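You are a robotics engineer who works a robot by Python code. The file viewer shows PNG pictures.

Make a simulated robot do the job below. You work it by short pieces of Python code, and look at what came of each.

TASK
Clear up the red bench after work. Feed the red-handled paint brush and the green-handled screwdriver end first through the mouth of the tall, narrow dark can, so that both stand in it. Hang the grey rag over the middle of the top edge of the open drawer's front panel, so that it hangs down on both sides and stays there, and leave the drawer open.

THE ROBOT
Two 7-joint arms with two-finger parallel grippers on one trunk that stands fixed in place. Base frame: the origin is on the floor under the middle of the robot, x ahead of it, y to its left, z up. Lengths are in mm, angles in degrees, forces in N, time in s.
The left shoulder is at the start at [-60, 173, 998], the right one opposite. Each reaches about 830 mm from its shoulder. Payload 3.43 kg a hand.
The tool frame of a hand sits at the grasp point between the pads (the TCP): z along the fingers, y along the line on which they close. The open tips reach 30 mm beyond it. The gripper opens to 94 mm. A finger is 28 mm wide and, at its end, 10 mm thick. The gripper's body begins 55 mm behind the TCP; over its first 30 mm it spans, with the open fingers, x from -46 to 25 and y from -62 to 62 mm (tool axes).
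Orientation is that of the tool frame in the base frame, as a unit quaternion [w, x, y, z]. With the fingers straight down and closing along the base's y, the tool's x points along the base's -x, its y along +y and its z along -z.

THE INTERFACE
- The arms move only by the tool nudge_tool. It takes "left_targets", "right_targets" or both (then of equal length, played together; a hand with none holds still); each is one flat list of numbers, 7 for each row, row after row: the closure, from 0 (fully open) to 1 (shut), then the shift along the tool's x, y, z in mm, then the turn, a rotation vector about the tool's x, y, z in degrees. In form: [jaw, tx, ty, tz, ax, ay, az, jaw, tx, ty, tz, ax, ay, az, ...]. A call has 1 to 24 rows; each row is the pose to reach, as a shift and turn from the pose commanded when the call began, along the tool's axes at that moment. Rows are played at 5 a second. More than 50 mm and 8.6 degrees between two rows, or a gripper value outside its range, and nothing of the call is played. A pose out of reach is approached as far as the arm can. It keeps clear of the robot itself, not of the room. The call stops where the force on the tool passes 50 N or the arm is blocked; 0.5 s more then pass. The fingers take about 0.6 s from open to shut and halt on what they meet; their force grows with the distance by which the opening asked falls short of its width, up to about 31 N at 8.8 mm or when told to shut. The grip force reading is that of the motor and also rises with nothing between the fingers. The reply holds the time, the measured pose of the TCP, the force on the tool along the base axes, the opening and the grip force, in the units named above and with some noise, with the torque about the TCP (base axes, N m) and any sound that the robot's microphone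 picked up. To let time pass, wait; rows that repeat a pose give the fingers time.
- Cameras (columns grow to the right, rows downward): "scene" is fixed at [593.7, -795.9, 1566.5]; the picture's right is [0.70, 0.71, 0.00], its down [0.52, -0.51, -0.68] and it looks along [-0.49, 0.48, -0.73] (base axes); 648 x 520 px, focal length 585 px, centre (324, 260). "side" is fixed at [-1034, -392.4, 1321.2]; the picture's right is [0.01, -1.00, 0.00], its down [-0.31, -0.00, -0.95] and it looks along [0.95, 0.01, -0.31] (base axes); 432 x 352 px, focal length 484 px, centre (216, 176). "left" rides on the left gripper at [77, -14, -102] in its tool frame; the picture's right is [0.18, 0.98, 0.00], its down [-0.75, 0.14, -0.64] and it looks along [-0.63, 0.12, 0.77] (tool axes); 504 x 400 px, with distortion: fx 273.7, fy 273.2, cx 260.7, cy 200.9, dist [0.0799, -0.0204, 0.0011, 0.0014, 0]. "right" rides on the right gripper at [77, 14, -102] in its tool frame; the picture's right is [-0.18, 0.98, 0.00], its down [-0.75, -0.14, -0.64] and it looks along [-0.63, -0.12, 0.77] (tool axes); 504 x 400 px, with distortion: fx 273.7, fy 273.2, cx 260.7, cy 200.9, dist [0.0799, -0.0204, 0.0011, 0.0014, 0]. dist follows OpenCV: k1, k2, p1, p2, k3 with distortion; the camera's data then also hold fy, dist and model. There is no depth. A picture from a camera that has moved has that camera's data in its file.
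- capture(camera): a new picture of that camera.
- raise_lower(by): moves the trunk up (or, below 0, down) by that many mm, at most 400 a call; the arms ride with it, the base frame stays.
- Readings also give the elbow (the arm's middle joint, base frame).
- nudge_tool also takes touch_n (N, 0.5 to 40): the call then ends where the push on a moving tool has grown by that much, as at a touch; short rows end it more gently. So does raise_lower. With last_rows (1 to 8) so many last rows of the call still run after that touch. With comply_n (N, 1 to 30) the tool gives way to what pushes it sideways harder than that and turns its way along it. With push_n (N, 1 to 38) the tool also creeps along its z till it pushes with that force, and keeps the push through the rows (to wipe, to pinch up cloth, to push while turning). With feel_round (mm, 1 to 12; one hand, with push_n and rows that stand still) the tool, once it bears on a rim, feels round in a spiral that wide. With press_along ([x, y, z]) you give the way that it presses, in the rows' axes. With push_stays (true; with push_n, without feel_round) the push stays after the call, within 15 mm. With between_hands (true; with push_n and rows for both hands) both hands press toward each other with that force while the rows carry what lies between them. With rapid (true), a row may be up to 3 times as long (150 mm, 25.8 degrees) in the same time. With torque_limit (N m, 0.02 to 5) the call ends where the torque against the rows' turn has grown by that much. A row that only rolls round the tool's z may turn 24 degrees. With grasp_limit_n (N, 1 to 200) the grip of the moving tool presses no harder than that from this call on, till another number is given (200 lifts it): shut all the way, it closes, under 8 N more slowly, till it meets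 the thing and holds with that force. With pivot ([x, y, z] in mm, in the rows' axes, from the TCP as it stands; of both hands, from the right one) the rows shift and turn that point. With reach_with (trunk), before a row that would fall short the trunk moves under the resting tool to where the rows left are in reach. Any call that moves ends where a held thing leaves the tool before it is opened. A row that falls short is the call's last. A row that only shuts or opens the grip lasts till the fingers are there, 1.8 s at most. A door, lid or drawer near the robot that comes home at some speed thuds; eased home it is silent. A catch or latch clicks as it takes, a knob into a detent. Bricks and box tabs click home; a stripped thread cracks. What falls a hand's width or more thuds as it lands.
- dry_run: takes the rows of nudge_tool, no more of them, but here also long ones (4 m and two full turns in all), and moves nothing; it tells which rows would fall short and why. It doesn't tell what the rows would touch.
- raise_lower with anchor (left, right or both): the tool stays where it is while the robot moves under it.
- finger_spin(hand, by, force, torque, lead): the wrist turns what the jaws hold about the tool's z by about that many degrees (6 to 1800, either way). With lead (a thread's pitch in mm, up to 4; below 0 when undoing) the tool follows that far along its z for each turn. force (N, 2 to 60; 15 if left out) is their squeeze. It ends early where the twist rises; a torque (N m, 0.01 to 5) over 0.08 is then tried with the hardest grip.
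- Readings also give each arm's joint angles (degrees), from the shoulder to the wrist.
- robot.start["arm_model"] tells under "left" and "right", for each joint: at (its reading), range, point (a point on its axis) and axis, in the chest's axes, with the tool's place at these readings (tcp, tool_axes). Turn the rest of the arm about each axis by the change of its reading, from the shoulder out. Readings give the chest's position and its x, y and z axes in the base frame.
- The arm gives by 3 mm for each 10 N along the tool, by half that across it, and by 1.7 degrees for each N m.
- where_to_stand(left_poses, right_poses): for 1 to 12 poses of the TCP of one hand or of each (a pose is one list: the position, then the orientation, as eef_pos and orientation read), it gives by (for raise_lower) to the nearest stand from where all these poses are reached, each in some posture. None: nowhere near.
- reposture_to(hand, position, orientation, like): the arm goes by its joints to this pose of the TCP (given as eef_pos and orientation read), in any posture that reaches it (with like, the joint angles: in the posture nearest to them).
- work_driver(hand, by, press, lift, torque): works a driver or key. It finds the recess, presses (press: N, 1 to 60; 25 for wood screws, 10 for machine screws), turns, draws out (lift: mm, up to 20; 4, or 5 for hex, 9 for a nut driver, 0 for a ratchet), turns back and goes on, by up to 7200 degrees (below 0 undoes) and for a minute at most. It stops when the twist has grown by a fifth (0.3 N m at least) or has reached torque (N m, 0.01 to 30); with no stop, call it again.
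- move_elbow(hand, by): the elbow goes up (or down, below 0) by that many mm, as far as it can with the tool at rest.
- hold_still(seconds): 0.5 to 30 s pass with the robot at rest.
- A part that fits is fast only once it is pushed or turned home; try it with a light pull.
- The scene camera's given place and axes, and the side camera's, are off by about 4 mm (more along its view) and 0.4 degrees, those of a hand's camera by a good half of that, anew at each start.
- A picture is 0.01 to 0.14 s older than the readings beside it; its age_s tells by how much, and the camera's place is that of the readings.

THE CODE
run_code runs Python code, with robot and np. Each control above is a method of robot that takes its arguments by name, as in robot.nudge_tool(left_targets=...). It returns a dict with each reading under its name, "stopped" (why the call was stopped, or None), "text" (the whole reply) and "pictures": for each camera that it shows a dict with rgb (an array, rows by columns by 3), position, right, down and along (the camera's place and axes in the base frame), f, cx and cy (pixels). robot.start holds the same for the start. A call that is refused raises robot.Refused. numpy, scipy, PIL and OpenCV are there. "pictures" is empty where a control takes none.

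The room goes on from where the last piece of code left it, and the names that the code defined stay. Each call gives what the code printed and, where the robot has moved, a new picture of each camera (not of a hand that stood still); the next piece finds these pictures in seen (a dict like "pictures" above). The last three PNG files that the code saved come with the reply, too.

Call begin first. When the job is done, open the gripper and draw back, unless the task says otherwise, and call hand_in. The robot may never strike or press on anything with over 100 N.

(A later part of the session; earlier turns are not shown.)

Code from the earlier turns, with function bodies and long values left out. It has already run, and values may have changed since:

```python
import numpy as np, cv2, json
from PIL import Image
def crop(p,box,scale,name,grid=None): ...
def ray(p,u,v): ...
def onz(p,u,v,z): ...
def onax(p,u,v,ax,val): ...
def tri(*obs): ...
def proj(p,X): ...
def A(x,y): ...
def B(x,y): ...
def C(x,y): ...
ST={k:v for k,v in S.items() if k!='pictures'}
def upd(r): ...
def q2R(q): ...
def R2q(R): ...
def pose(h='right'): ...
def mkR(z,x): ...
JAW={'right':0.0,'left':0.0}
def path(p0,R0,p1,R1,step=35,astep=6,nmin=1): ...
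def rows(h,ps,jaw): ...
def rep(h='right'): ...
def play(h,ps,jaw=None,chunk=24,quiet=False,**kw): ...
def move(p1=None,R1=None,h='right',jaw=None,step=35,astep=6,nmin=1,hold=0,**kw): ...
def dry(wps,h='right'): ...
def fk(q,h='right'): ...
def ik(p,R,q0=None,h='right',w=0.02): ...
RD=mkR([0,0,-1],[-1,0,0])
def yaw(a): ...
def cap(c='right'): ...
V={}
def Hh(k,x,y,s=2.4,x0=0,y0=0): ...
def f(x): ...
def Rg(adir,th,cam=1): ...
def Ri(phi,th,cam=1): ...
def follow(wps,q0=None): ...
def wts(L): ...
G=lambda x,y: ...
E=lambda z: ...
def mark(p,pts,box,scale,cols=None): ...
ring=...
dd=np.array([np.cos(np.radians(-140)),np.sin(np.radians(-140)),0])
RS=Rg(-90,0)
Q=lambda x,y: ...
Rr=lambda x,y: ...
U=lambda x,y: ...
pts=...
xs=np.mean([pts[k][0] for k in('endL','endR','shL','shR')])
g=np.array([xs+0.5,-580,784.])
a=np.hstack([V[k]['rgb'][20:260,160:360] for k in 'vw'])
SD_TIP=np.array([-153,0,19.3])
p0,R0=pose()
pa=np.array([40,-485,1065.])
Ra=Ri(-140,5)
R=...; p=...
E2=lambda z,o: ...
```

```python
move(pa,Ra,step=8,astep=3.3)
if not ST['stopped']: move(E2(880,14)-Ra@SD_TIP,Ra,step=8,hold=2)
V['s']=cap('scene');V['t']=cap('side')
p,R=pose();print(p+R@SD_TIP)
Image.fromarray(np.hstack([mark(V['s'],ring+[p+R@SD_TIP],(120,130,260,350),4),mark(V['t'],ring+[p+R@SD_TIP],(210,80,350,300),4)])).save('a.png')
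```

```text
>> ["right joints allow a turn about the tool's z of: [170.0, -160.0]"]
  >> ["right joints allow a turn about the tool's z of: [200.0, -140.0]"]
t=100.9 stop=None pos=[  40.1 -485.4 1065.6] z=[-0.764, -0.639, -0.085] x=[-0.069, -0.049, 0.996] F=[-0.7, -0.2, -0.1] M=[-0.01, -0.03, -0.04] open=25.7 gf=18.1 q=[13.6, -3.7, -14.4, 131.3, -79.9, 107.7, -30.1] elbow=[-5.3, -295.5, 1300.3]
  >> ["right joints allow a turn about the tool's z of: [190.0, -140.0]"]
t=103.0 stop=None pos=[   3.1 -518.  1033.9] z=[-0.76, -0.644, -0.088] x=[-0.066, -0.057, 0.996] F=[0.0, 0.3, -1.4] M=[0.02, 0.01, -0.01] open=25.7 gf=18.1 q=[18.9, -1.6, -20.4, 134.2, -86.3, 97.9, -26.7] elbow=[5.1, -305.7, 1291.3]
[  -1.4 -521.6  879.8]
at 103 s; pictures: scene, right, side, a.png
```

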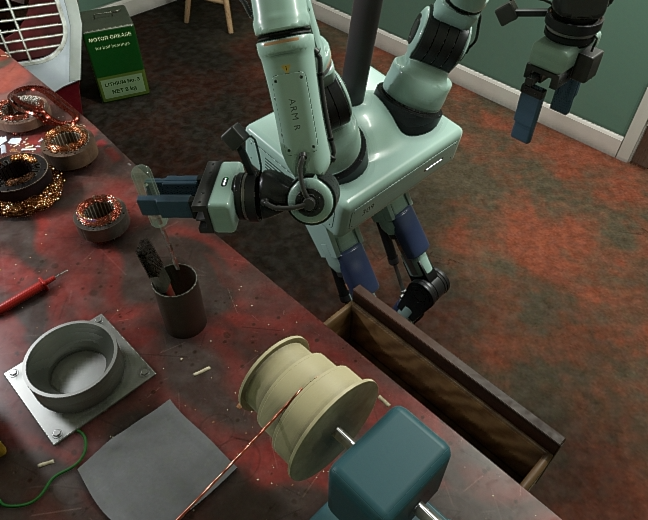

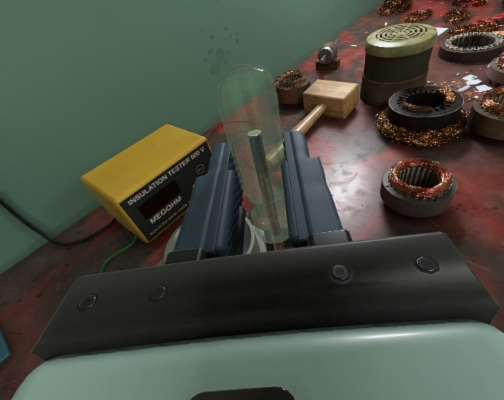

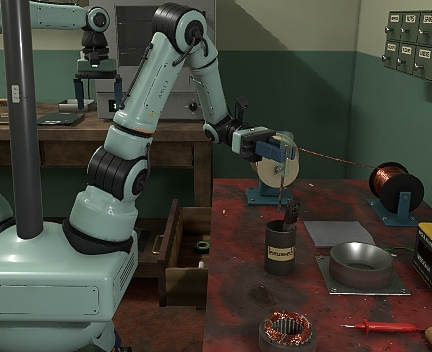

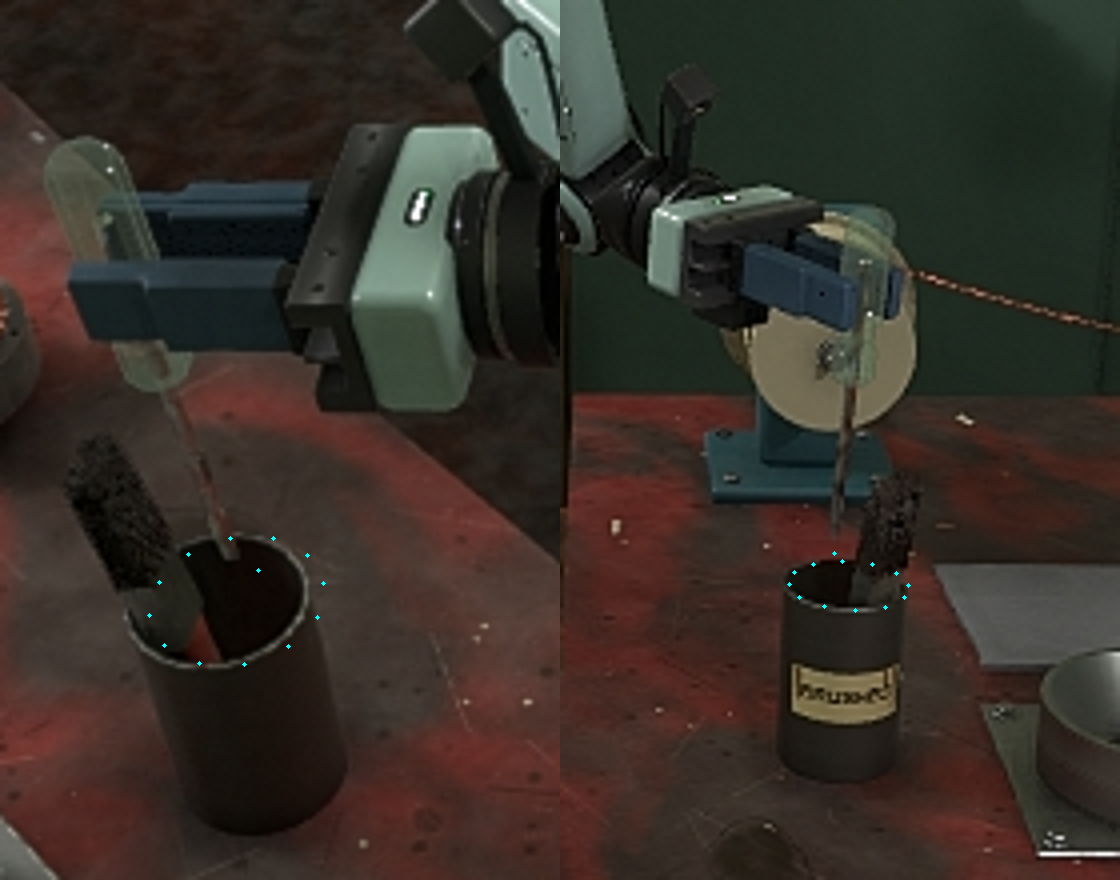

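```python
move(E2(840,19)-Ra@SD_TIP,Ra,step=5,touch_n=3)
if not ST['stopped']: move(E2(770,22)-Ra@SD_TIP,Ra,step=4,touch_n=3)
p,R=pose();print(p+R@SD_TIP)
if not ST['stopped']: move(E2(742,22)-Ra@SD_TIP,Ra,step=1.5,touch_n=2)
V['s']=cap('scene');V['t']=cap('side')
p,R=pose();print(p+R@SD_TIP)
Image.fromarray(np.hstack([mark(V['s'],ring,(120,200,260,350),5),mark(V['t'],ring,(210,150,330,300),5)])).save('a.png')
```

```text
>> ["right joints allow a turn about the tool's z of: [190.0, -150.0]"]
t=105.3 stop=None pos=[   8.8 -514.9  995.1] z=[-0.758, -0.646, -0.09] x=[-0.069, -0.058, 0.996] F=[0.8, -0.2, -0.8] M=[0.04, -0.01, 0.01] open=25.7 gf=18.3 q=[19.8, 6.4, -21.0, 134.5, -84.4, 94.4, -19.2] elbow=[45.0, -314.6, 1278.8]
  >> ["right joints allow a turn about the tool's z of: [180.0, -160.0]"]
t=109.4 stop=None pos=[  11.4 -513.   923.3] z=[-0.766, -0.636, -0.089] x=[-0.068, -0.058, 0.996] F=[-1.7, 0.3, -0.3] M=[0.02, -0.03, 0.01] open=25.7 gf=18.1 q=[20.4, 21.4, -23.8, 132.8, -82.1, 86.7, -7.9] elbow=[110.7, -335.6, 1232.9]
[   7.  -516.5  769.2]
  >> ["right joints allow a turn about the tool's z of: [180.0, -160.0]", "stopped in row 16 (right hand): the force on the tool changed by as much as was asked; the commanded pose now lies on the row's line, as far along as the tool got"]
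t=113.2 stop=stopped in row 16 (right hand): the force on the tool changed by as much as was asked; the commanded pose now lies on the row's line, as far along as the tool got pos=[  12.2 -513.1  904.1] z=[-0.764, -0.639, -0.09] x=[-0.069, -0.058, 0.996] F=[-0.2, -0.6, -0.5] M=[-0.04, 0.02, 0.03] open=25.7 gf=18.6 q=[21.3, 25.5, -23.6, 131.7, -81.8, 85.0, -5.1] elbow=[124.0, -338.3, 1213.5]
[   8.  -516.5  750. ]
at 113 s; pictures: scene, right, side, a.png
```

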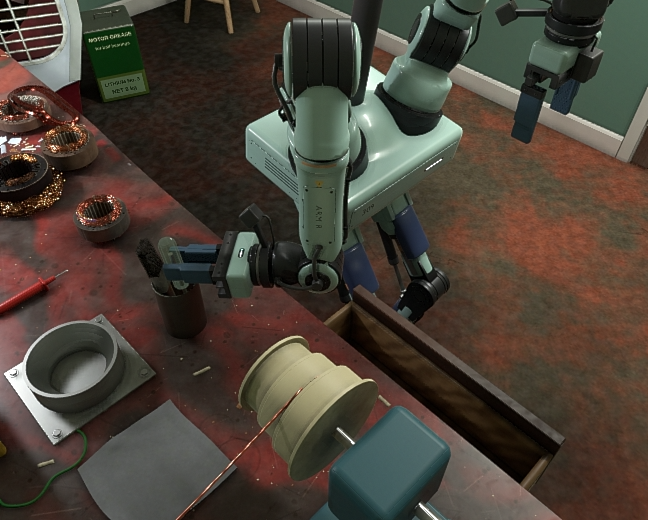

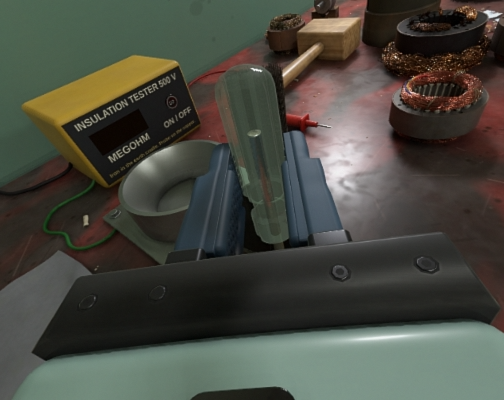

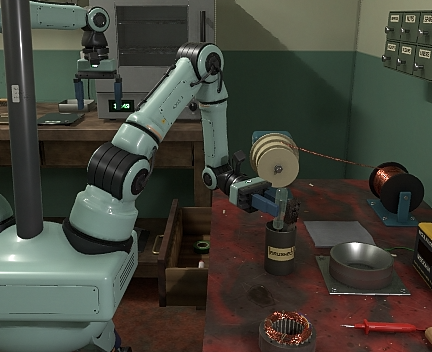

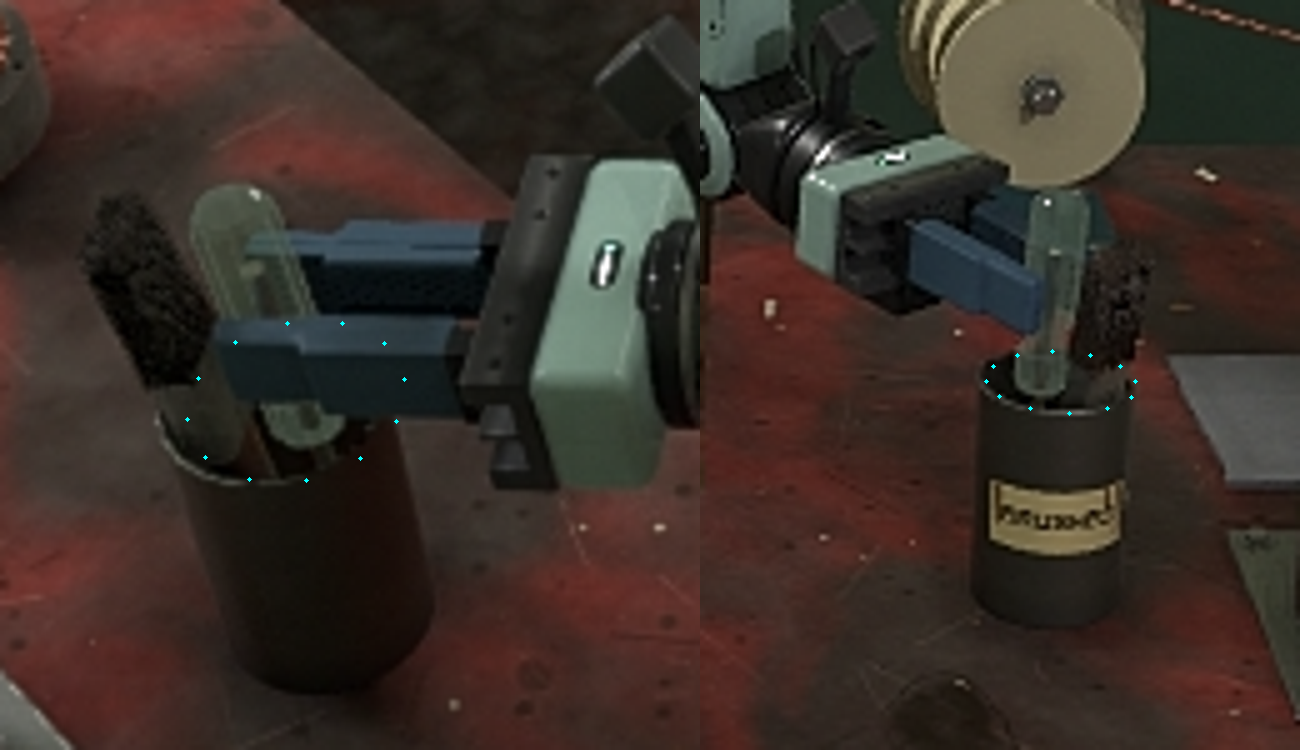

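```python
p,R=pose()
play('right',[(p,R)]*7,jaw=[0.73,0.69,0.65,0.61,0.57,0.55,0.55])
V['o']=cap()
move(p-55*R[:,2]+[0,0,8],R,step=7,hold=2)
V['p']=cap();V['s']=cap('scene');V['t']=cap('side')
Image.fromarray(np.hstack([mark(V['s'],ring,(120,200,260,350),5),mark(V['t'],ring,(210,150,330,300),5)])).save('a.png')
```

```text
>> ["right joints allow a turn about the tool's z of: [180.0, -160.0]"]
t=115.6 stop=None pos=[  12.2 -513.1  904. ] z=[-0.764, -0.639, -0.09] x=[-0.069, -0.058, 0.996] F=[0.2, 0.0, -0.2] M=[0.03, -0.03, 0.04] open=42.6 gf=0.0 q=[21.3, 25.5, -23.6, 131.7, -81.8, 85.0, -5.1] elbow=[124.0, -338.3, 1213.5]
  >> ["right joints allow a turn about the tool's z of: [180.0, -160.0]"]
t=117.9 stop=None pos=[  54.7 -479.1  917.2] z=[-0.763, -0.64, -0.09] x=[-0.07, -0.057, 0.996] F=[0.1, -0.6, 0.7] M=[0.04, 0.01, 0.01] open=42.6 gf=0.2 q=[15.0, 24.7, -19.8, 130.0, -73.8, 91.4, -7.3] elbow=[130.4, -323.0, 1222.7]
at 118 s; pictures: scene, right, side, a.png
```

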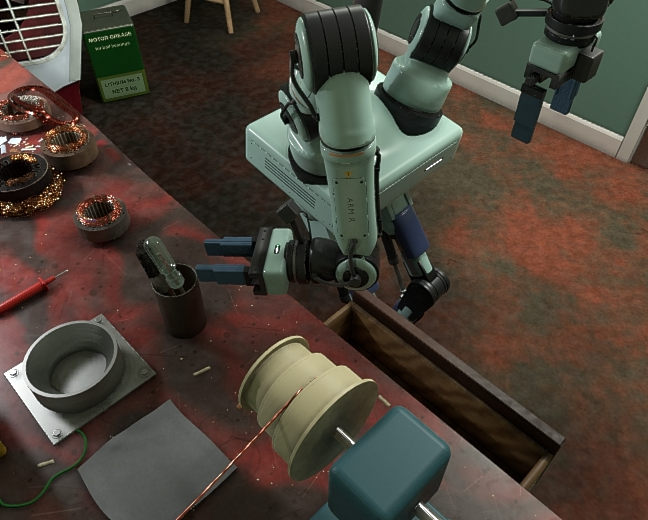

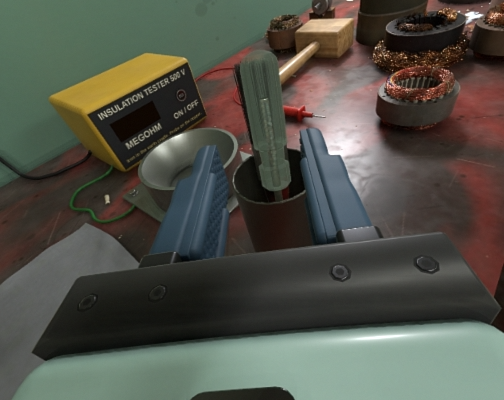

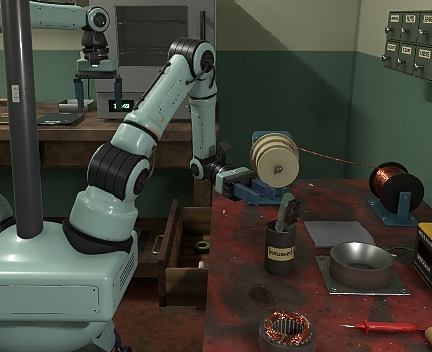

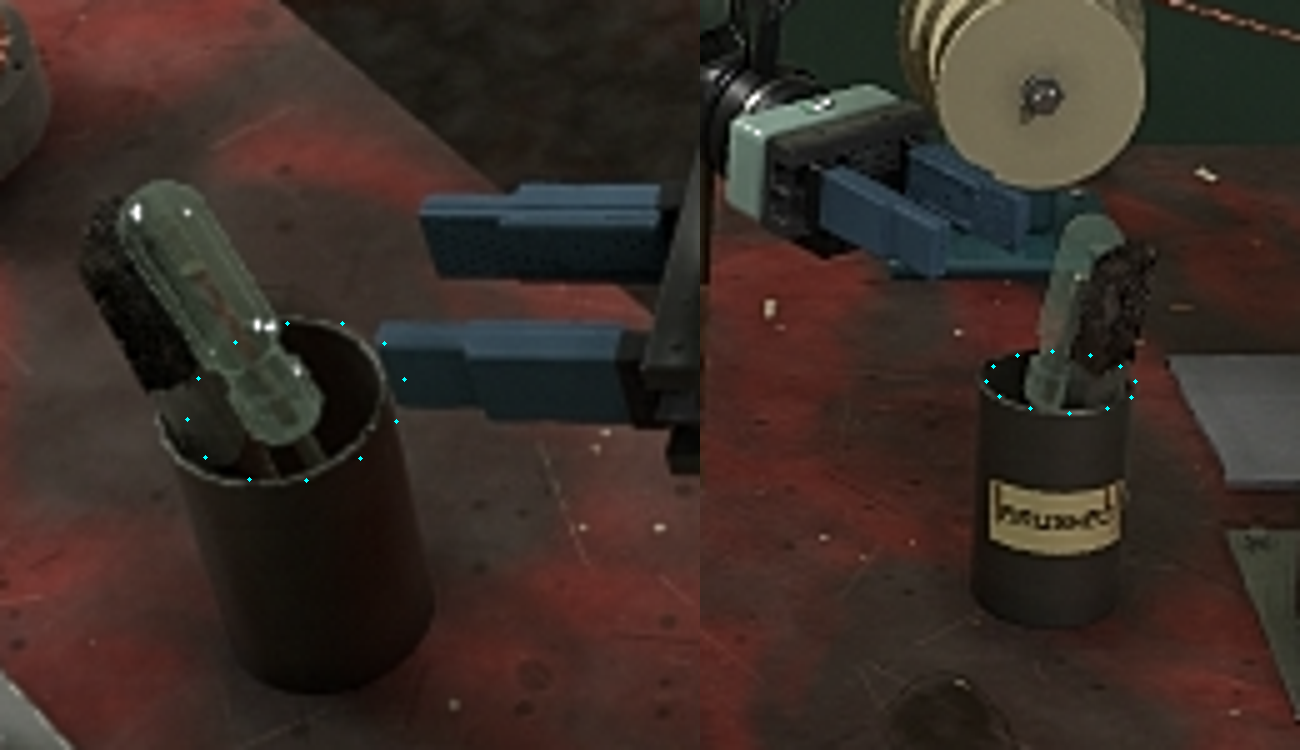

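```python
p,R=pose()
move((70,-465,1040),R,step=25)
move((110,-440,1060),RD,step=25,astep=6,jaw=0.0)
RL=Rg(-90,40)
dry([((336,60,1050),Rg(-45,10)),((336,60,860),RL)],h='left')
```

```text
>> ["right joints allow a turn about the tool's z of: [190.0, -140.0]"]
t=119.5 stop=None pos=[  69.6 -463.5 1040. ] z=[-0.764, -0.639, -0.087] x=[-0.067, -0.055, 0.996] F=[-0.1, 1.0, 1.4] M=[0.0, -0.01, -0.01] open=42.6 gf=0.1 q=[6.7, 4.0, -17.2, 129.2, -73.7, 108.3, -24.6] elbow=[38.1, -298.8, 1286.5]
  >> ["right joints allow a turn about the tool's z of: [260.0, -180.0]"]
t=123.1 stop=None pos=[ 111.2 -439.9 1058. ] z=[-0.004, 0.0, -1.0] x=[-1.0, 0.004, 0.004] F=[-0.7, -0.4, 0.6] M=[-0.03, 0.0, -0.01] open=94.3 gf=0.0 q=[4.2, -27.9, -26.4, 111.3, -25.7, 77.3, -28.9] elbow=[-140.6, -280.0, 1300.8]
every row is in reach
at 123 s; pictures: scene, right, side
```

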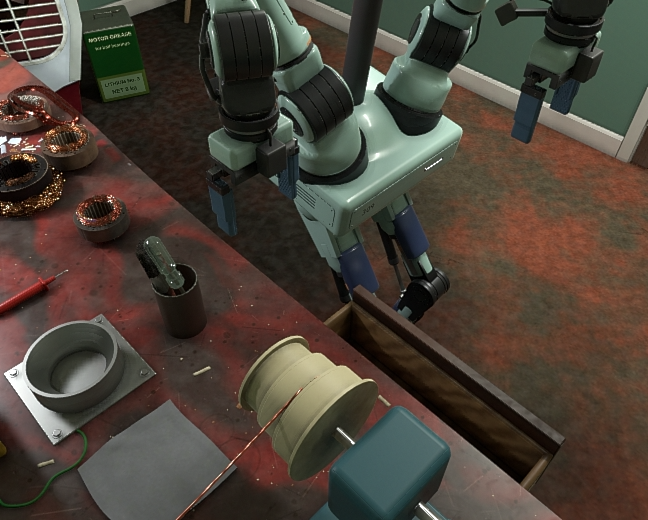

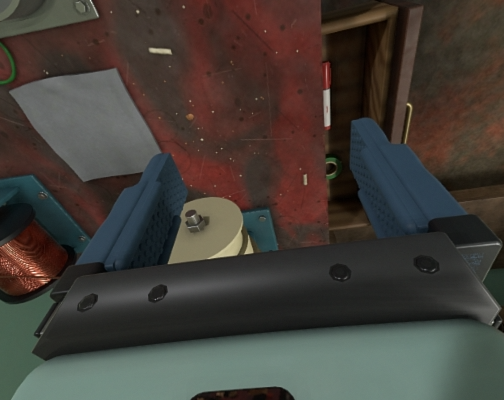

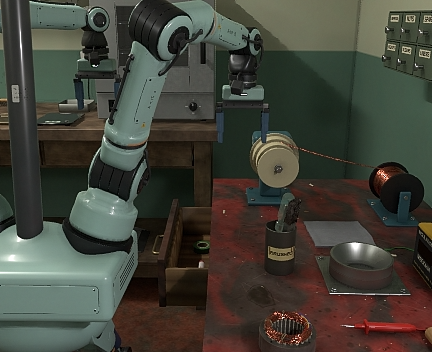

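```python
V['x']=cap()
move((336,60,1050),Rg(-45,10),h='left',step=30)
move((336,60,860),RL,h='left',step=30,hold=1)
V['L1']=cap('left')
RV=Rg(0,-15)
move((150,-290,1020),RD,step=30)
move((170,-260,930),RD,step=30,hold=1)
V['y']=cap()
crop(V['L1'],(0,0,504,260),2.4,'a.png',20)
crop(V['y'],(130,0,400,260),4,'b.png',20)
crop(V['x'],(0,50,280,280),4,'c.png',20)
```

```text
>> ["left joints allow a turn about the tool's z of: [160.0, -190.0]"]
t=125.2 stop=None pos=[ 335.9   60.8 1048.9] z=[0.125, -0.125, -0.984] x=[-0.696, 0.696, -0.177] F=[0.5, 0.9, -0.6] M=[0.02, 0.03, 0.03] open=93.9 gf=0.0 q=[-32.3, 8.6, -3.7, 100.6, -19.5, 64.3, -12.0] elbow=[59.2, 242.1, 1299.1]
  >> ["left joints allow a turn about the tool's z of: [140.0, -320.0]"]
t=127.6 stop=None pos=[334.7  60.6 861.8] z=[-0.0, -0.643, -0.766] x=[0.001, 0.766, -0.643] F=[0.0, -1.3, 0.4] M=[0.01, -0.04, 0.01] open=93.9 gf=0.0 q=[7.9, 25.3, 10.7, 115.0, 26.9, 36.0, -114.0] elbow=[144.8, 283.9, 1232.7]
  >> ["right joints allow a turn about the tool's z of: [210.0, -220.0]"]
t=129.4 stop=None pos=[ 149.  -291.5 1021.7] z=[0.0, 0.0, -1.0] x=[-1.0, -0.002, -0.0] F=[-0.7, 0.5, -0.4] M=[0.02, -0.02, 0.0] open=94.3 gf=0.1 q=[3.7, -28.9, -2.7, 130.5, -21.7, 69.0, -1.6] elbow=[-139.3, -269.7, 1303.1]
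  >> ["right joints allow a turn about the tool's z of: [260.0, -230.0]"]
t=130.8 stop=None pos=[ 170.  -258.   929.1] z=[-0.0, 0.002, -1.0] x=[-1.0, -0.004, -0.0] F=[-0.3, 1.0, 0.7] M=[0.05, -0.03, -0.01] open=94.3 gf=0.1 q=[5.3, -16.5, -1.1, 140.9, -26.2, 47.8, 8.4] elbow=[-71.1, -279.0, 1311.0]
at 131 s; pictures: scene, right, left, side, a.png, b.png, c.png
```

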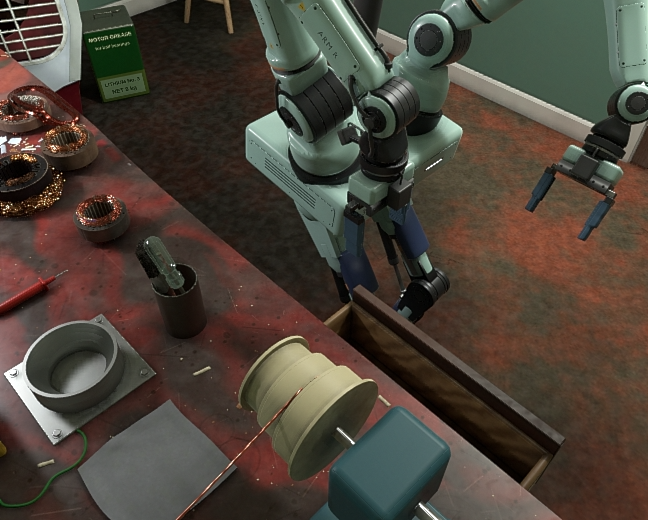

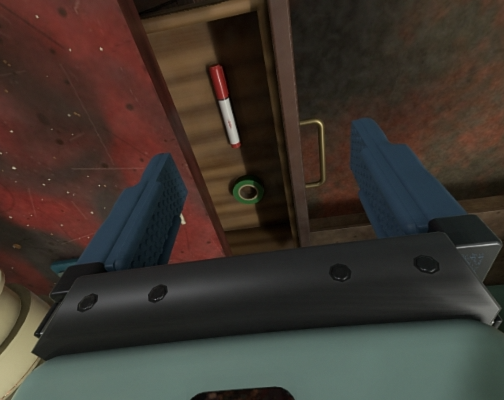

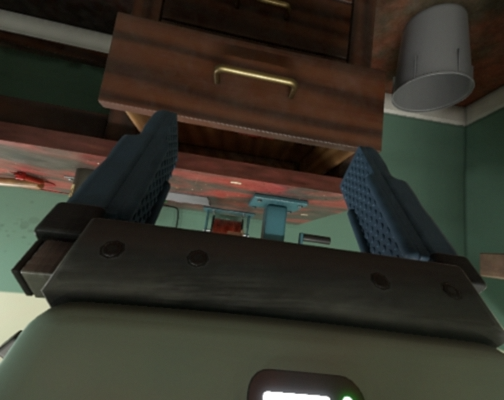

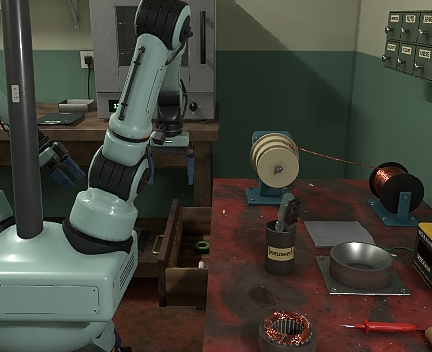

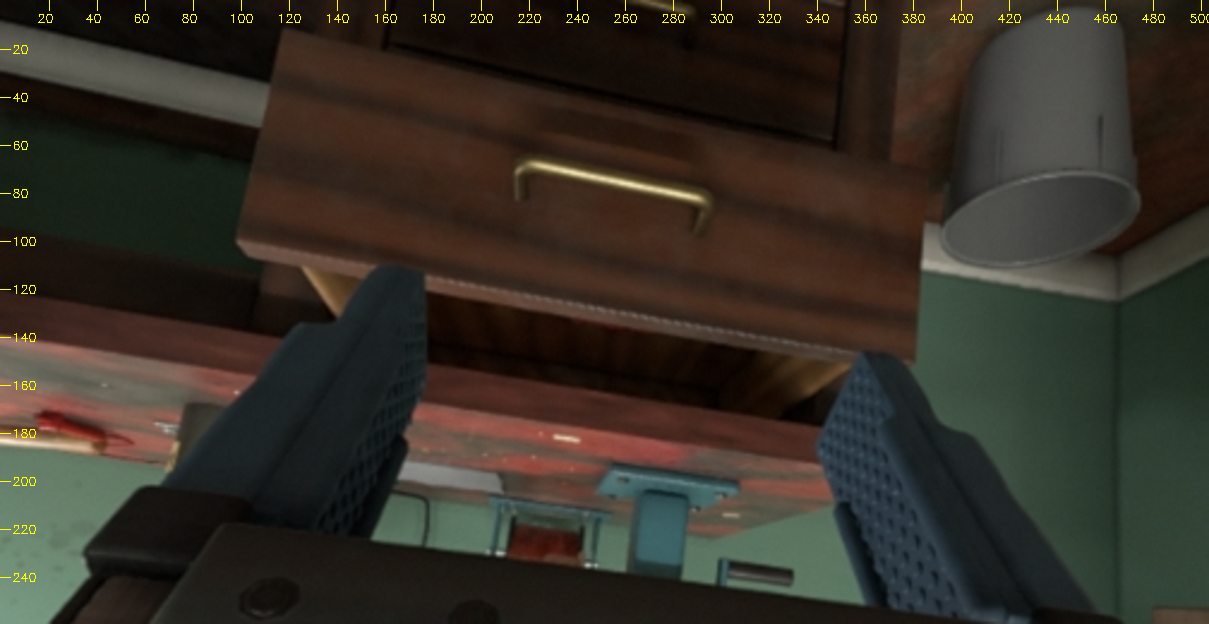

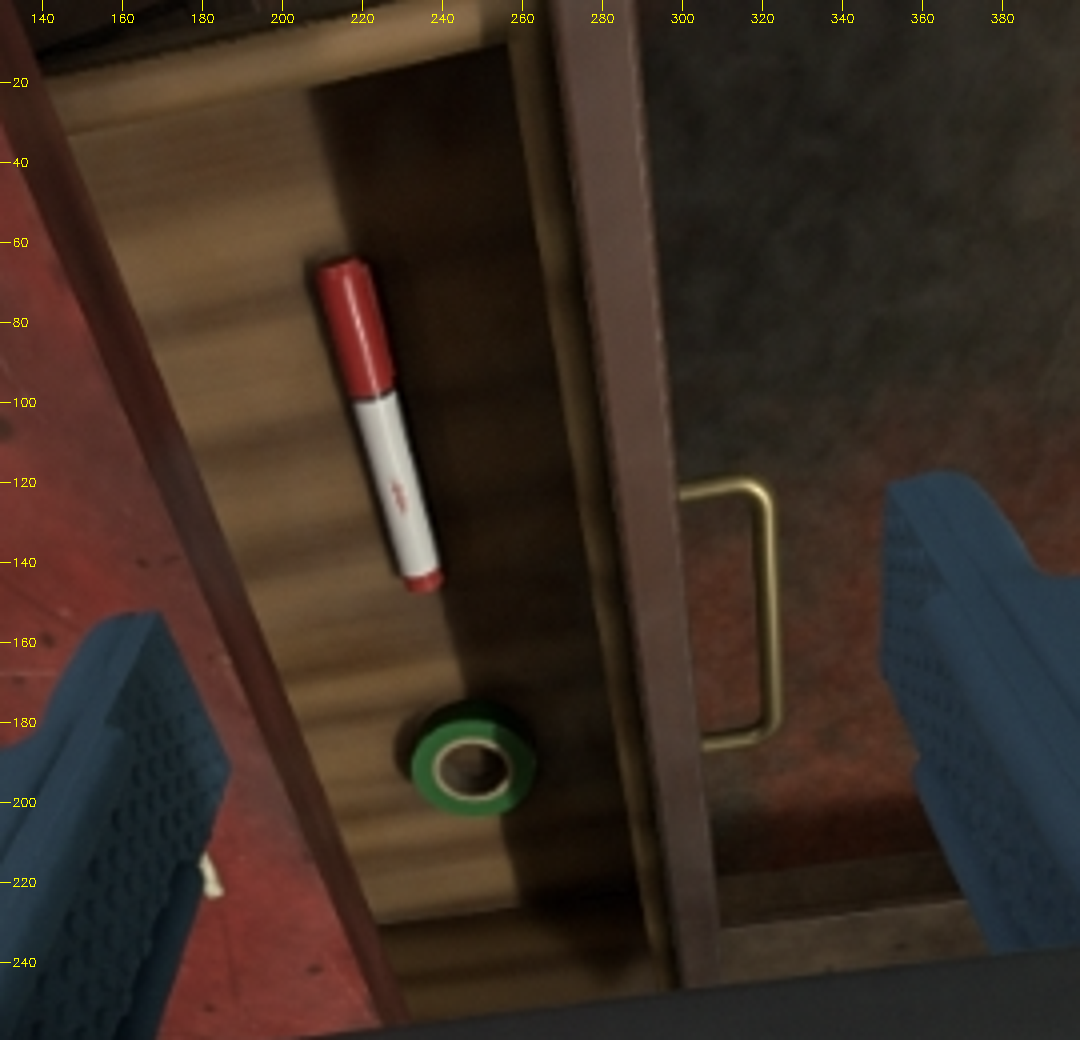

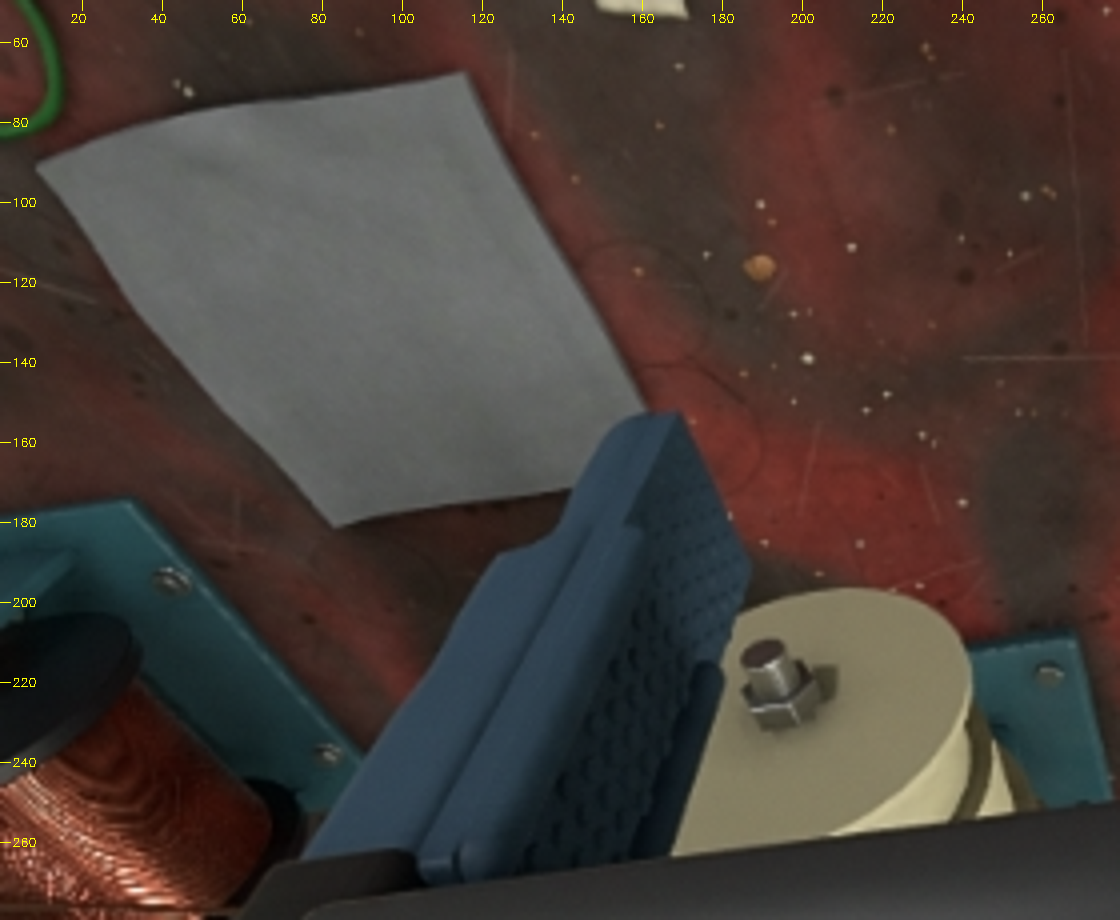

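```python
Y=lambda x,y:Hh('y',x,y,s=4,x0=130);X=lambda x,y:Hh('x',x,y,s=4,y0=50);L=lambda x,y:Hh('L1',x,y)
print('near corner',tri(L(236,241),Hh('c',1137,240),Hh('b',1025,327)))
print('far corner',onax(*L(915,358),1,-227),onax(*L(236,241),1,-227),'bottom',onax(*L(283,30),1,-227))
print('handle',tri(L(527,163),Y(762,488)),tri(L(708,199),Y(770,730)))
for xy in[(550,0),(632,0),(622,500),(680,495),(680,985),(722,980)]: print(onz(*Y(*xy),706.5))
print('bench edge',onz(*Y(0,110),751),onz(*Y(385,1020),751))
print('tape',tri(Y(472,767),Hh('a',790,380)))
for xy in[(467,72),(36,168),(335,526),(645,410),(560,245),(230,105),(180,362)]: print('rag',onz(*X(*xy),755))
print('nut',tri(X(763,653),B(553,236),Hh('a',495,459)))
print('disc',[onax(*B(x,y),0,255) for x,y in[(470,230),(636,230),(553,311),(553,150)]])
for xd in (245,255,265): print(xd,onax(*X(860,588),0,xd),onax(*X(972,680),0,xd),onax(*A(625,600),0,xd))
```

```text
near corner (array([ 117.1, -224.6,  703.2]), array([2.8, 1.2, 1.7]))
far corner [ 558.7 -227.   697.6] [ 112.8 -227.   701. ] bottom [ 112.8 -227.   554.3]
handle (array([ 280.6, -187.9,  635.6]), array([0.8, 0.8])) (array([ 394.4, -188.8,  634.7]), array([1.2, 1.2]))
[ 119.3 -243.   706.5]
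[ 122.8 -224.2  706.5]
[ 243.6 -240.9  706.5]
[ 245.3 -223.   706.5]
[ 475.4 -243.9  706.5]
[ 475.3 -225.3  706.5]
bench edge [ 114.  -361.1  751. ] [ 423.  -360.8  751. ]
tape (array([ 420.6, -330.9,  597.7]), array([0.2, 0.2]))
rag [  99.8 -636.6  755. ]
rag [ 104.4 -797.4  755. ]
rag [ 260.9 -790.1  755. ]
rag [ 229.9 -633.2  755. ]
rag [ 159.4 -634.4  755. ]
rag [  96.5 -719.5  755. ]
rag [ 178.5 -800.7  755. ]
nut (array([ 227.2, -545. ,  928. ]), array([1. , 1.5, 1.7]))
disc [array([ 255., -489.,  923.]), array([ 255. , -604.4,  923.5]), array([ 255. , -549.1,  863.4]), array([ 255. , -544.4,  980.7])]
245 [ 245.  -528.9  878.8] [ 245.  -488.3  930.7] [ 245.  -608.2  896.5]
255 [ 255.  -533.8  865.5] [ 255.  -491.2  919.9] [ 255.  -613.5  915.7]
265 [ 265.  -538.6  852.2] [ 265.  -494.2  909. ] [ 265.  -618.9  934.9]
at 131 s; pictures: none, as the robot has not moved
```

```python
dry([((140,-420,1030),RD),((140,-660,1000),RD),((150,-663,850),RD),((179,-663,785),RD)])
move((140,-420,1030),RD,step=30,jaw=0.61)
move((135,-660,1000),RD,step=30)
move((150,-663,860),RD,step=20,hold=1)
V['z']=cap();crop(V['z'],(80,0,400,260),3.5,'a.png',20)
print(fk(ST['right_joint angles'])[2])
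```

```text
every row is in reach
  >> ["right joints allow a turn about the tool's z of: [260.0, -190.0]"]
t=132.7 stop=None pos=[ 141.6 -420.4 1030.4] z=[-0.002, 0.002, -1.0] x=[-1.0, -0.002, 0.002] F=[0.3, -0.9, 0.2] M=[0.0, 0.04, 0.0] open=40.1 gf=0.2 q=[8.3, -23.3, -21.8, 115.3, -22.8, 70.2, -26.6] elbow=[-114.1, -278.0, 1307.5]
  >> ["right joints allow a turn about the tool's z of: [270.0, -100.0]"]
t=135.4 stop=None pos=[ 131.5 -660.3  999.9] z=[-0.0, -0.004, -1.0] x=[-1.0, 0.004, -0.0] F=[-0.7, -0.1, 0.4] M=[0.02, 0.02, 0.01] open=36.9 gf=0.1 q=[33.0, 21.4, -52.6, 65.7, 22.0, 79.2, -81.7] elbow=[78.7, -362.9, 1225.7]
  >> ["right joints allow a turn about the tool's z of: [270.0, -100.0]"]
t=137.4 stop=None pos=[ 151.1 -662.7  858.7] z=[0.0, 0.0, -1.0] x=[-1.0, 0.0, 0.0] F=[-0.1, -0.9, -0.3] M=[0.0, -0.01, 0.02] open=36.9 gf=0.1 q=[35.8, 32.5, -47.8, 75.0, 29.7, 61.7, -85.3] elbow=[109.7, -388.8, 1179.6]
[[ -77.7 -120.4  856.4]
 [ -56.5 -174.6 1003.4]
 [  -5.4 -231.1 1063. ]
 [ 111.6 -389.8 1178.5]
 [ 137.1 -486.4 1160.5]
 [ 151.5 -664.1 1064.5]
 [ 151.4 -664.   994.5]]
at 137 s; pictures: scene, right, side, a.png
```

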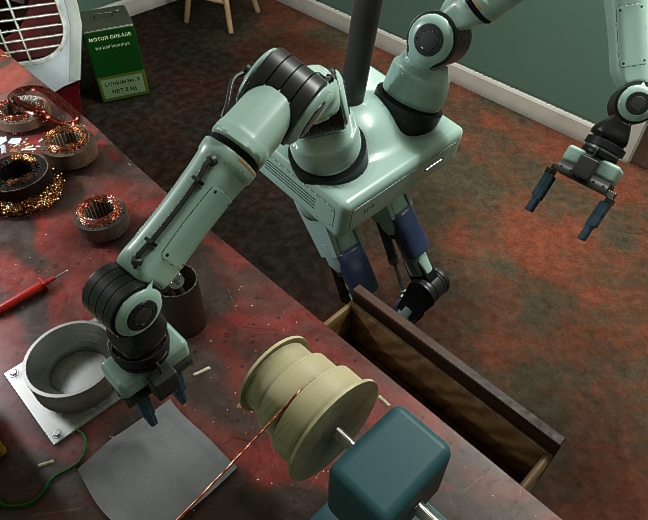

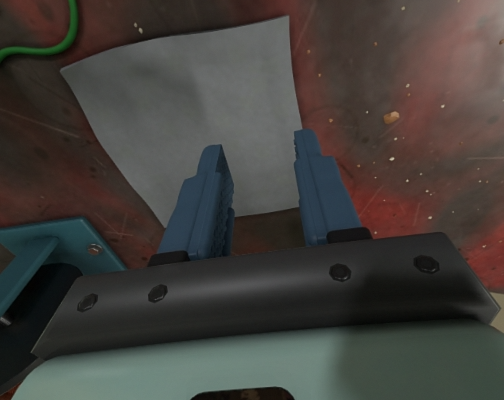

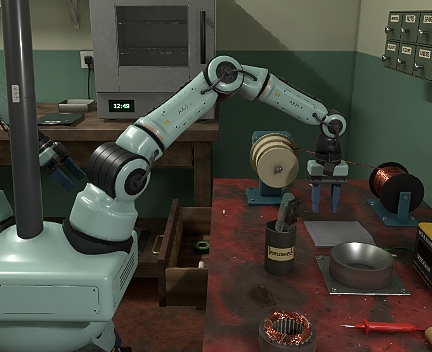

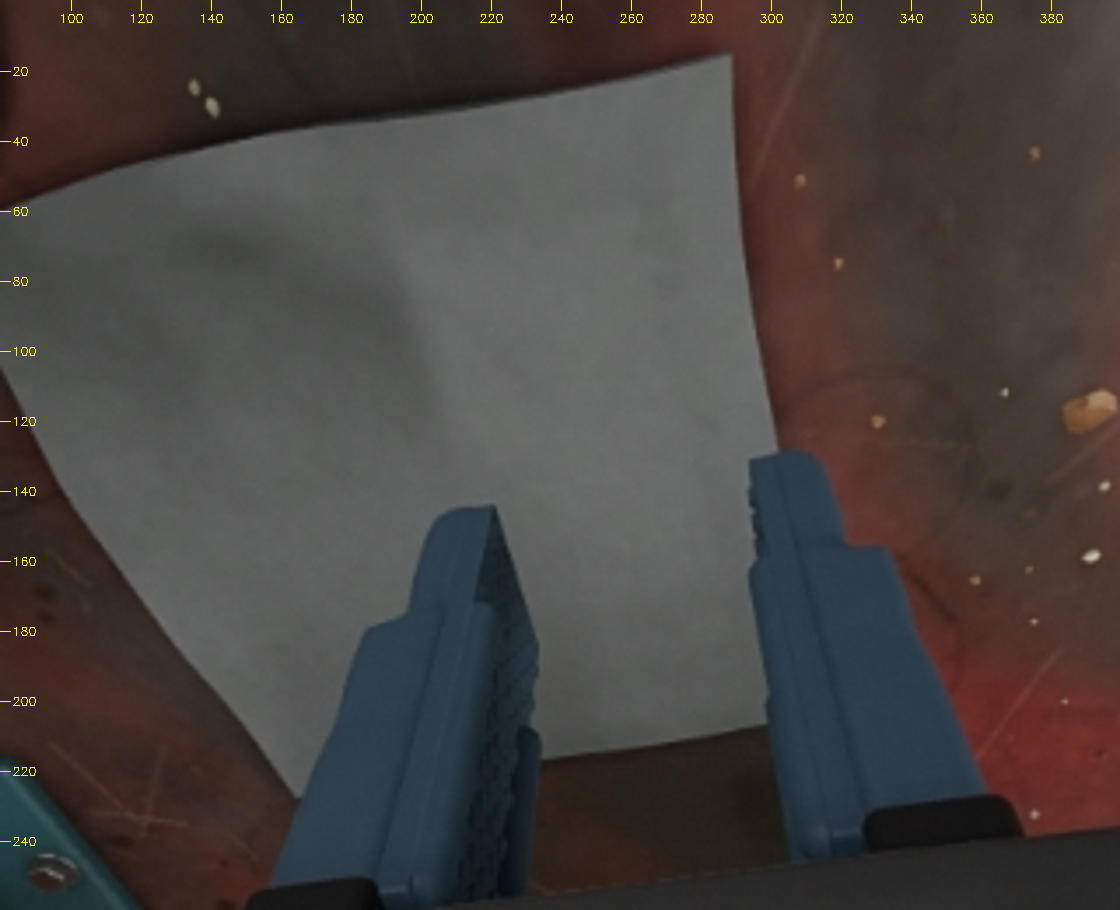

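```python
Z=lambda x,y:Hh('z',x,y,s=3.5,x0=80)
for xy in[(732,54),(745,260),(778,448),(296,797),(660,742),(400,118)]: print('rag',onz(*Z(*xy),755))
move((179,-662.5,800),RD,step=7,touch_n=6)
if not ST['stopped']: move((179,-662.5,778),RD,step=1.5,touch_n=3)
V['r1']=cap();crop(V['r1'],(80,0,400,260),3.5,'a.png',20)
```

```text
rag [  99.3 -635.7  755. ]
rag [ 132.8 -636.8  755. ]
rag [ 173.8 -633.6  755. ]
rag [ 260.1 -787.1  755. ]
rag [ 258.3 -675.   755. ]
rag [  97.8 -696.2  755. ]
  >> ["right joints allow a turn about the tool's z of: [270.0, -130.0]"]
t=140.5 stop=None pos=[ 179.7 -663.   801.8] z=[0.0, -0.002, -1.0] x=[-1.0, 0.0, -0.0] F=[-0.5, 0.3, 0.9] M=[-0.01, -0.01, -0.01] open=36.9 gf=0.1 q=[36.3, 40.4, -46.0, 71.9, 34.1, 57.9, -84.1] elbow=[130.8, -396.9, 1140.1]
  >> ["right joints allow a turn about the tool's z of: [270.0, -130.0]", "stopped in row 15 (right hand): the force on the tool changed by as much as was asked; the commanded pose now lies on the row's line, as far along as the tool got"]
t=144.1 stop=stopped in row 15 (right hand): the force on the tool changed by as much as was asked; the commanded pose now lies on the row's line, as far along as the tool got pos=[ 179.8 -662.4  783.9] z=[0.0, -0.002, -1.0] x=[-1.0, 0.0, -0.0] F=[0.5, -0.7, 1.5] M=[0.02, 0.01, 0.02] open=36.9 gf=0.6 q=[37.3, 42.0, -44.8, 72.1, 34.9, 56.1, -84.7] elbow=[134.0, -402.2, 1132.0]
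at 144 s; pictures: scene, right, side, a.png
```

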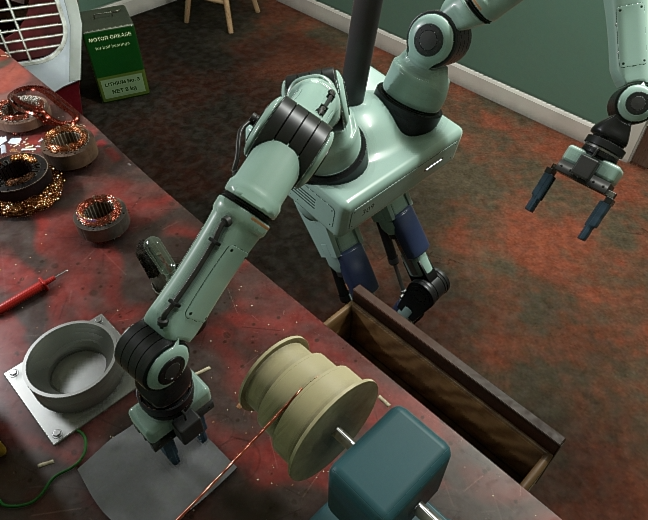

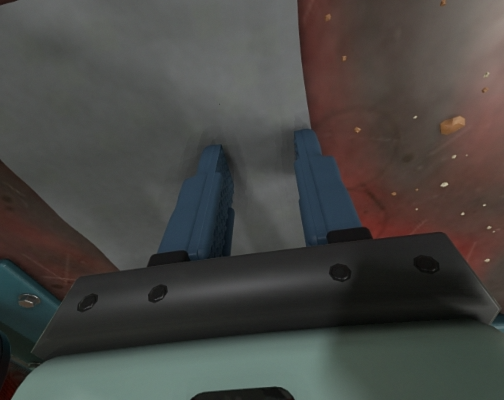

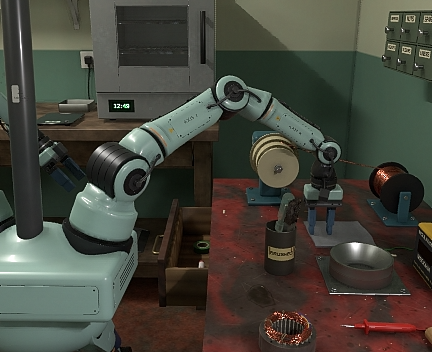

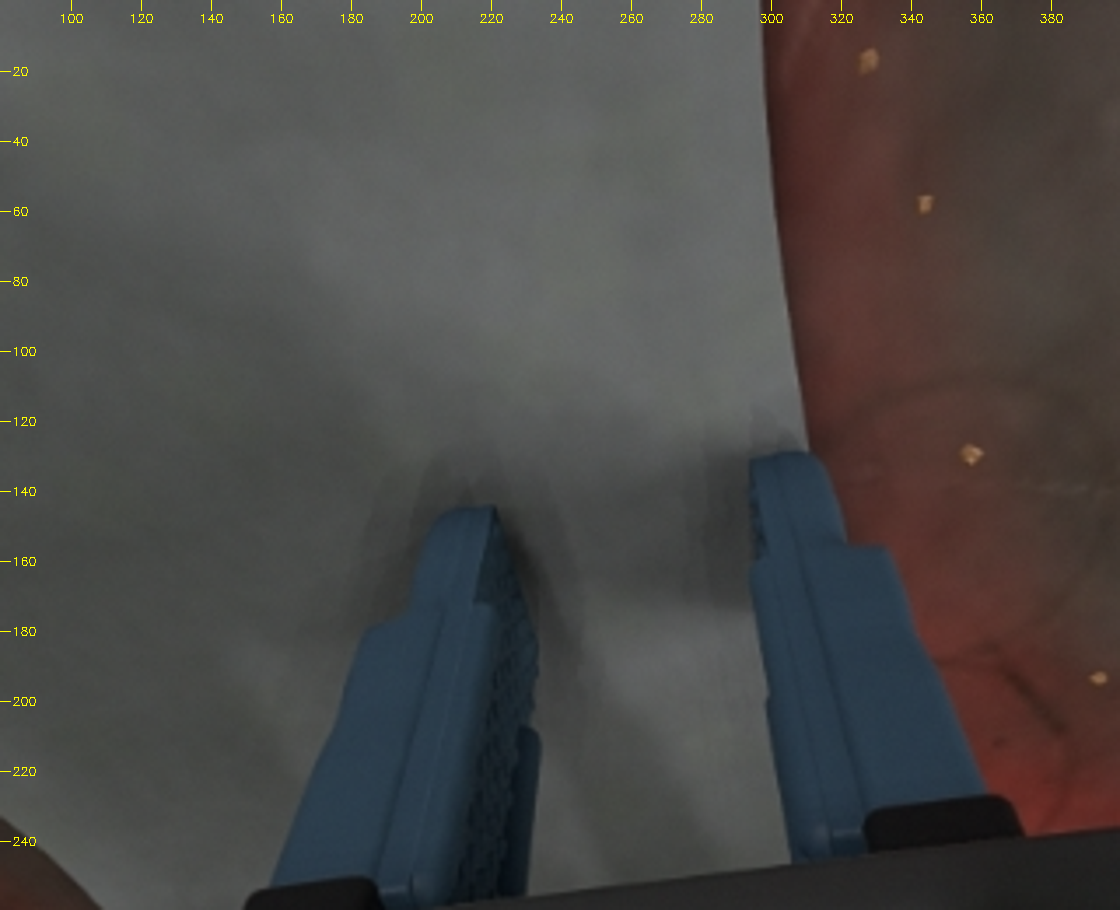

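```python
p,R=pose()
j0=JAW['right']
play('right',[(p,R)]*8,jaw=[j0]*5+[1.0]*3,push_n=5,grasp_limit_n=200)
V['r2']=cap();crop(V['r2'],(80,0,400,260),3.5,'a.png',20)
```

```text
>> ["right joints allow a turn about the tool's z of: [270.0, -130.0]"]
t=146.8 stop=None pos=[ 177.9 -661.6  784.2] z=[0.002, -0.002, -1.0] x=[-1.0, -0.0, -0.002] F=[0.7, -2.0, 4.6] M=[-0.01, 0.0, -0.01] open=3.7 gf=28.0 q=[37.5, 42.0, -44.5, 72.1, 34.9, 55.9, -84.7] elbow=[134.0, -402.2, 1132.0]
at 147 s; pictures: scene, right, side, a.png
```

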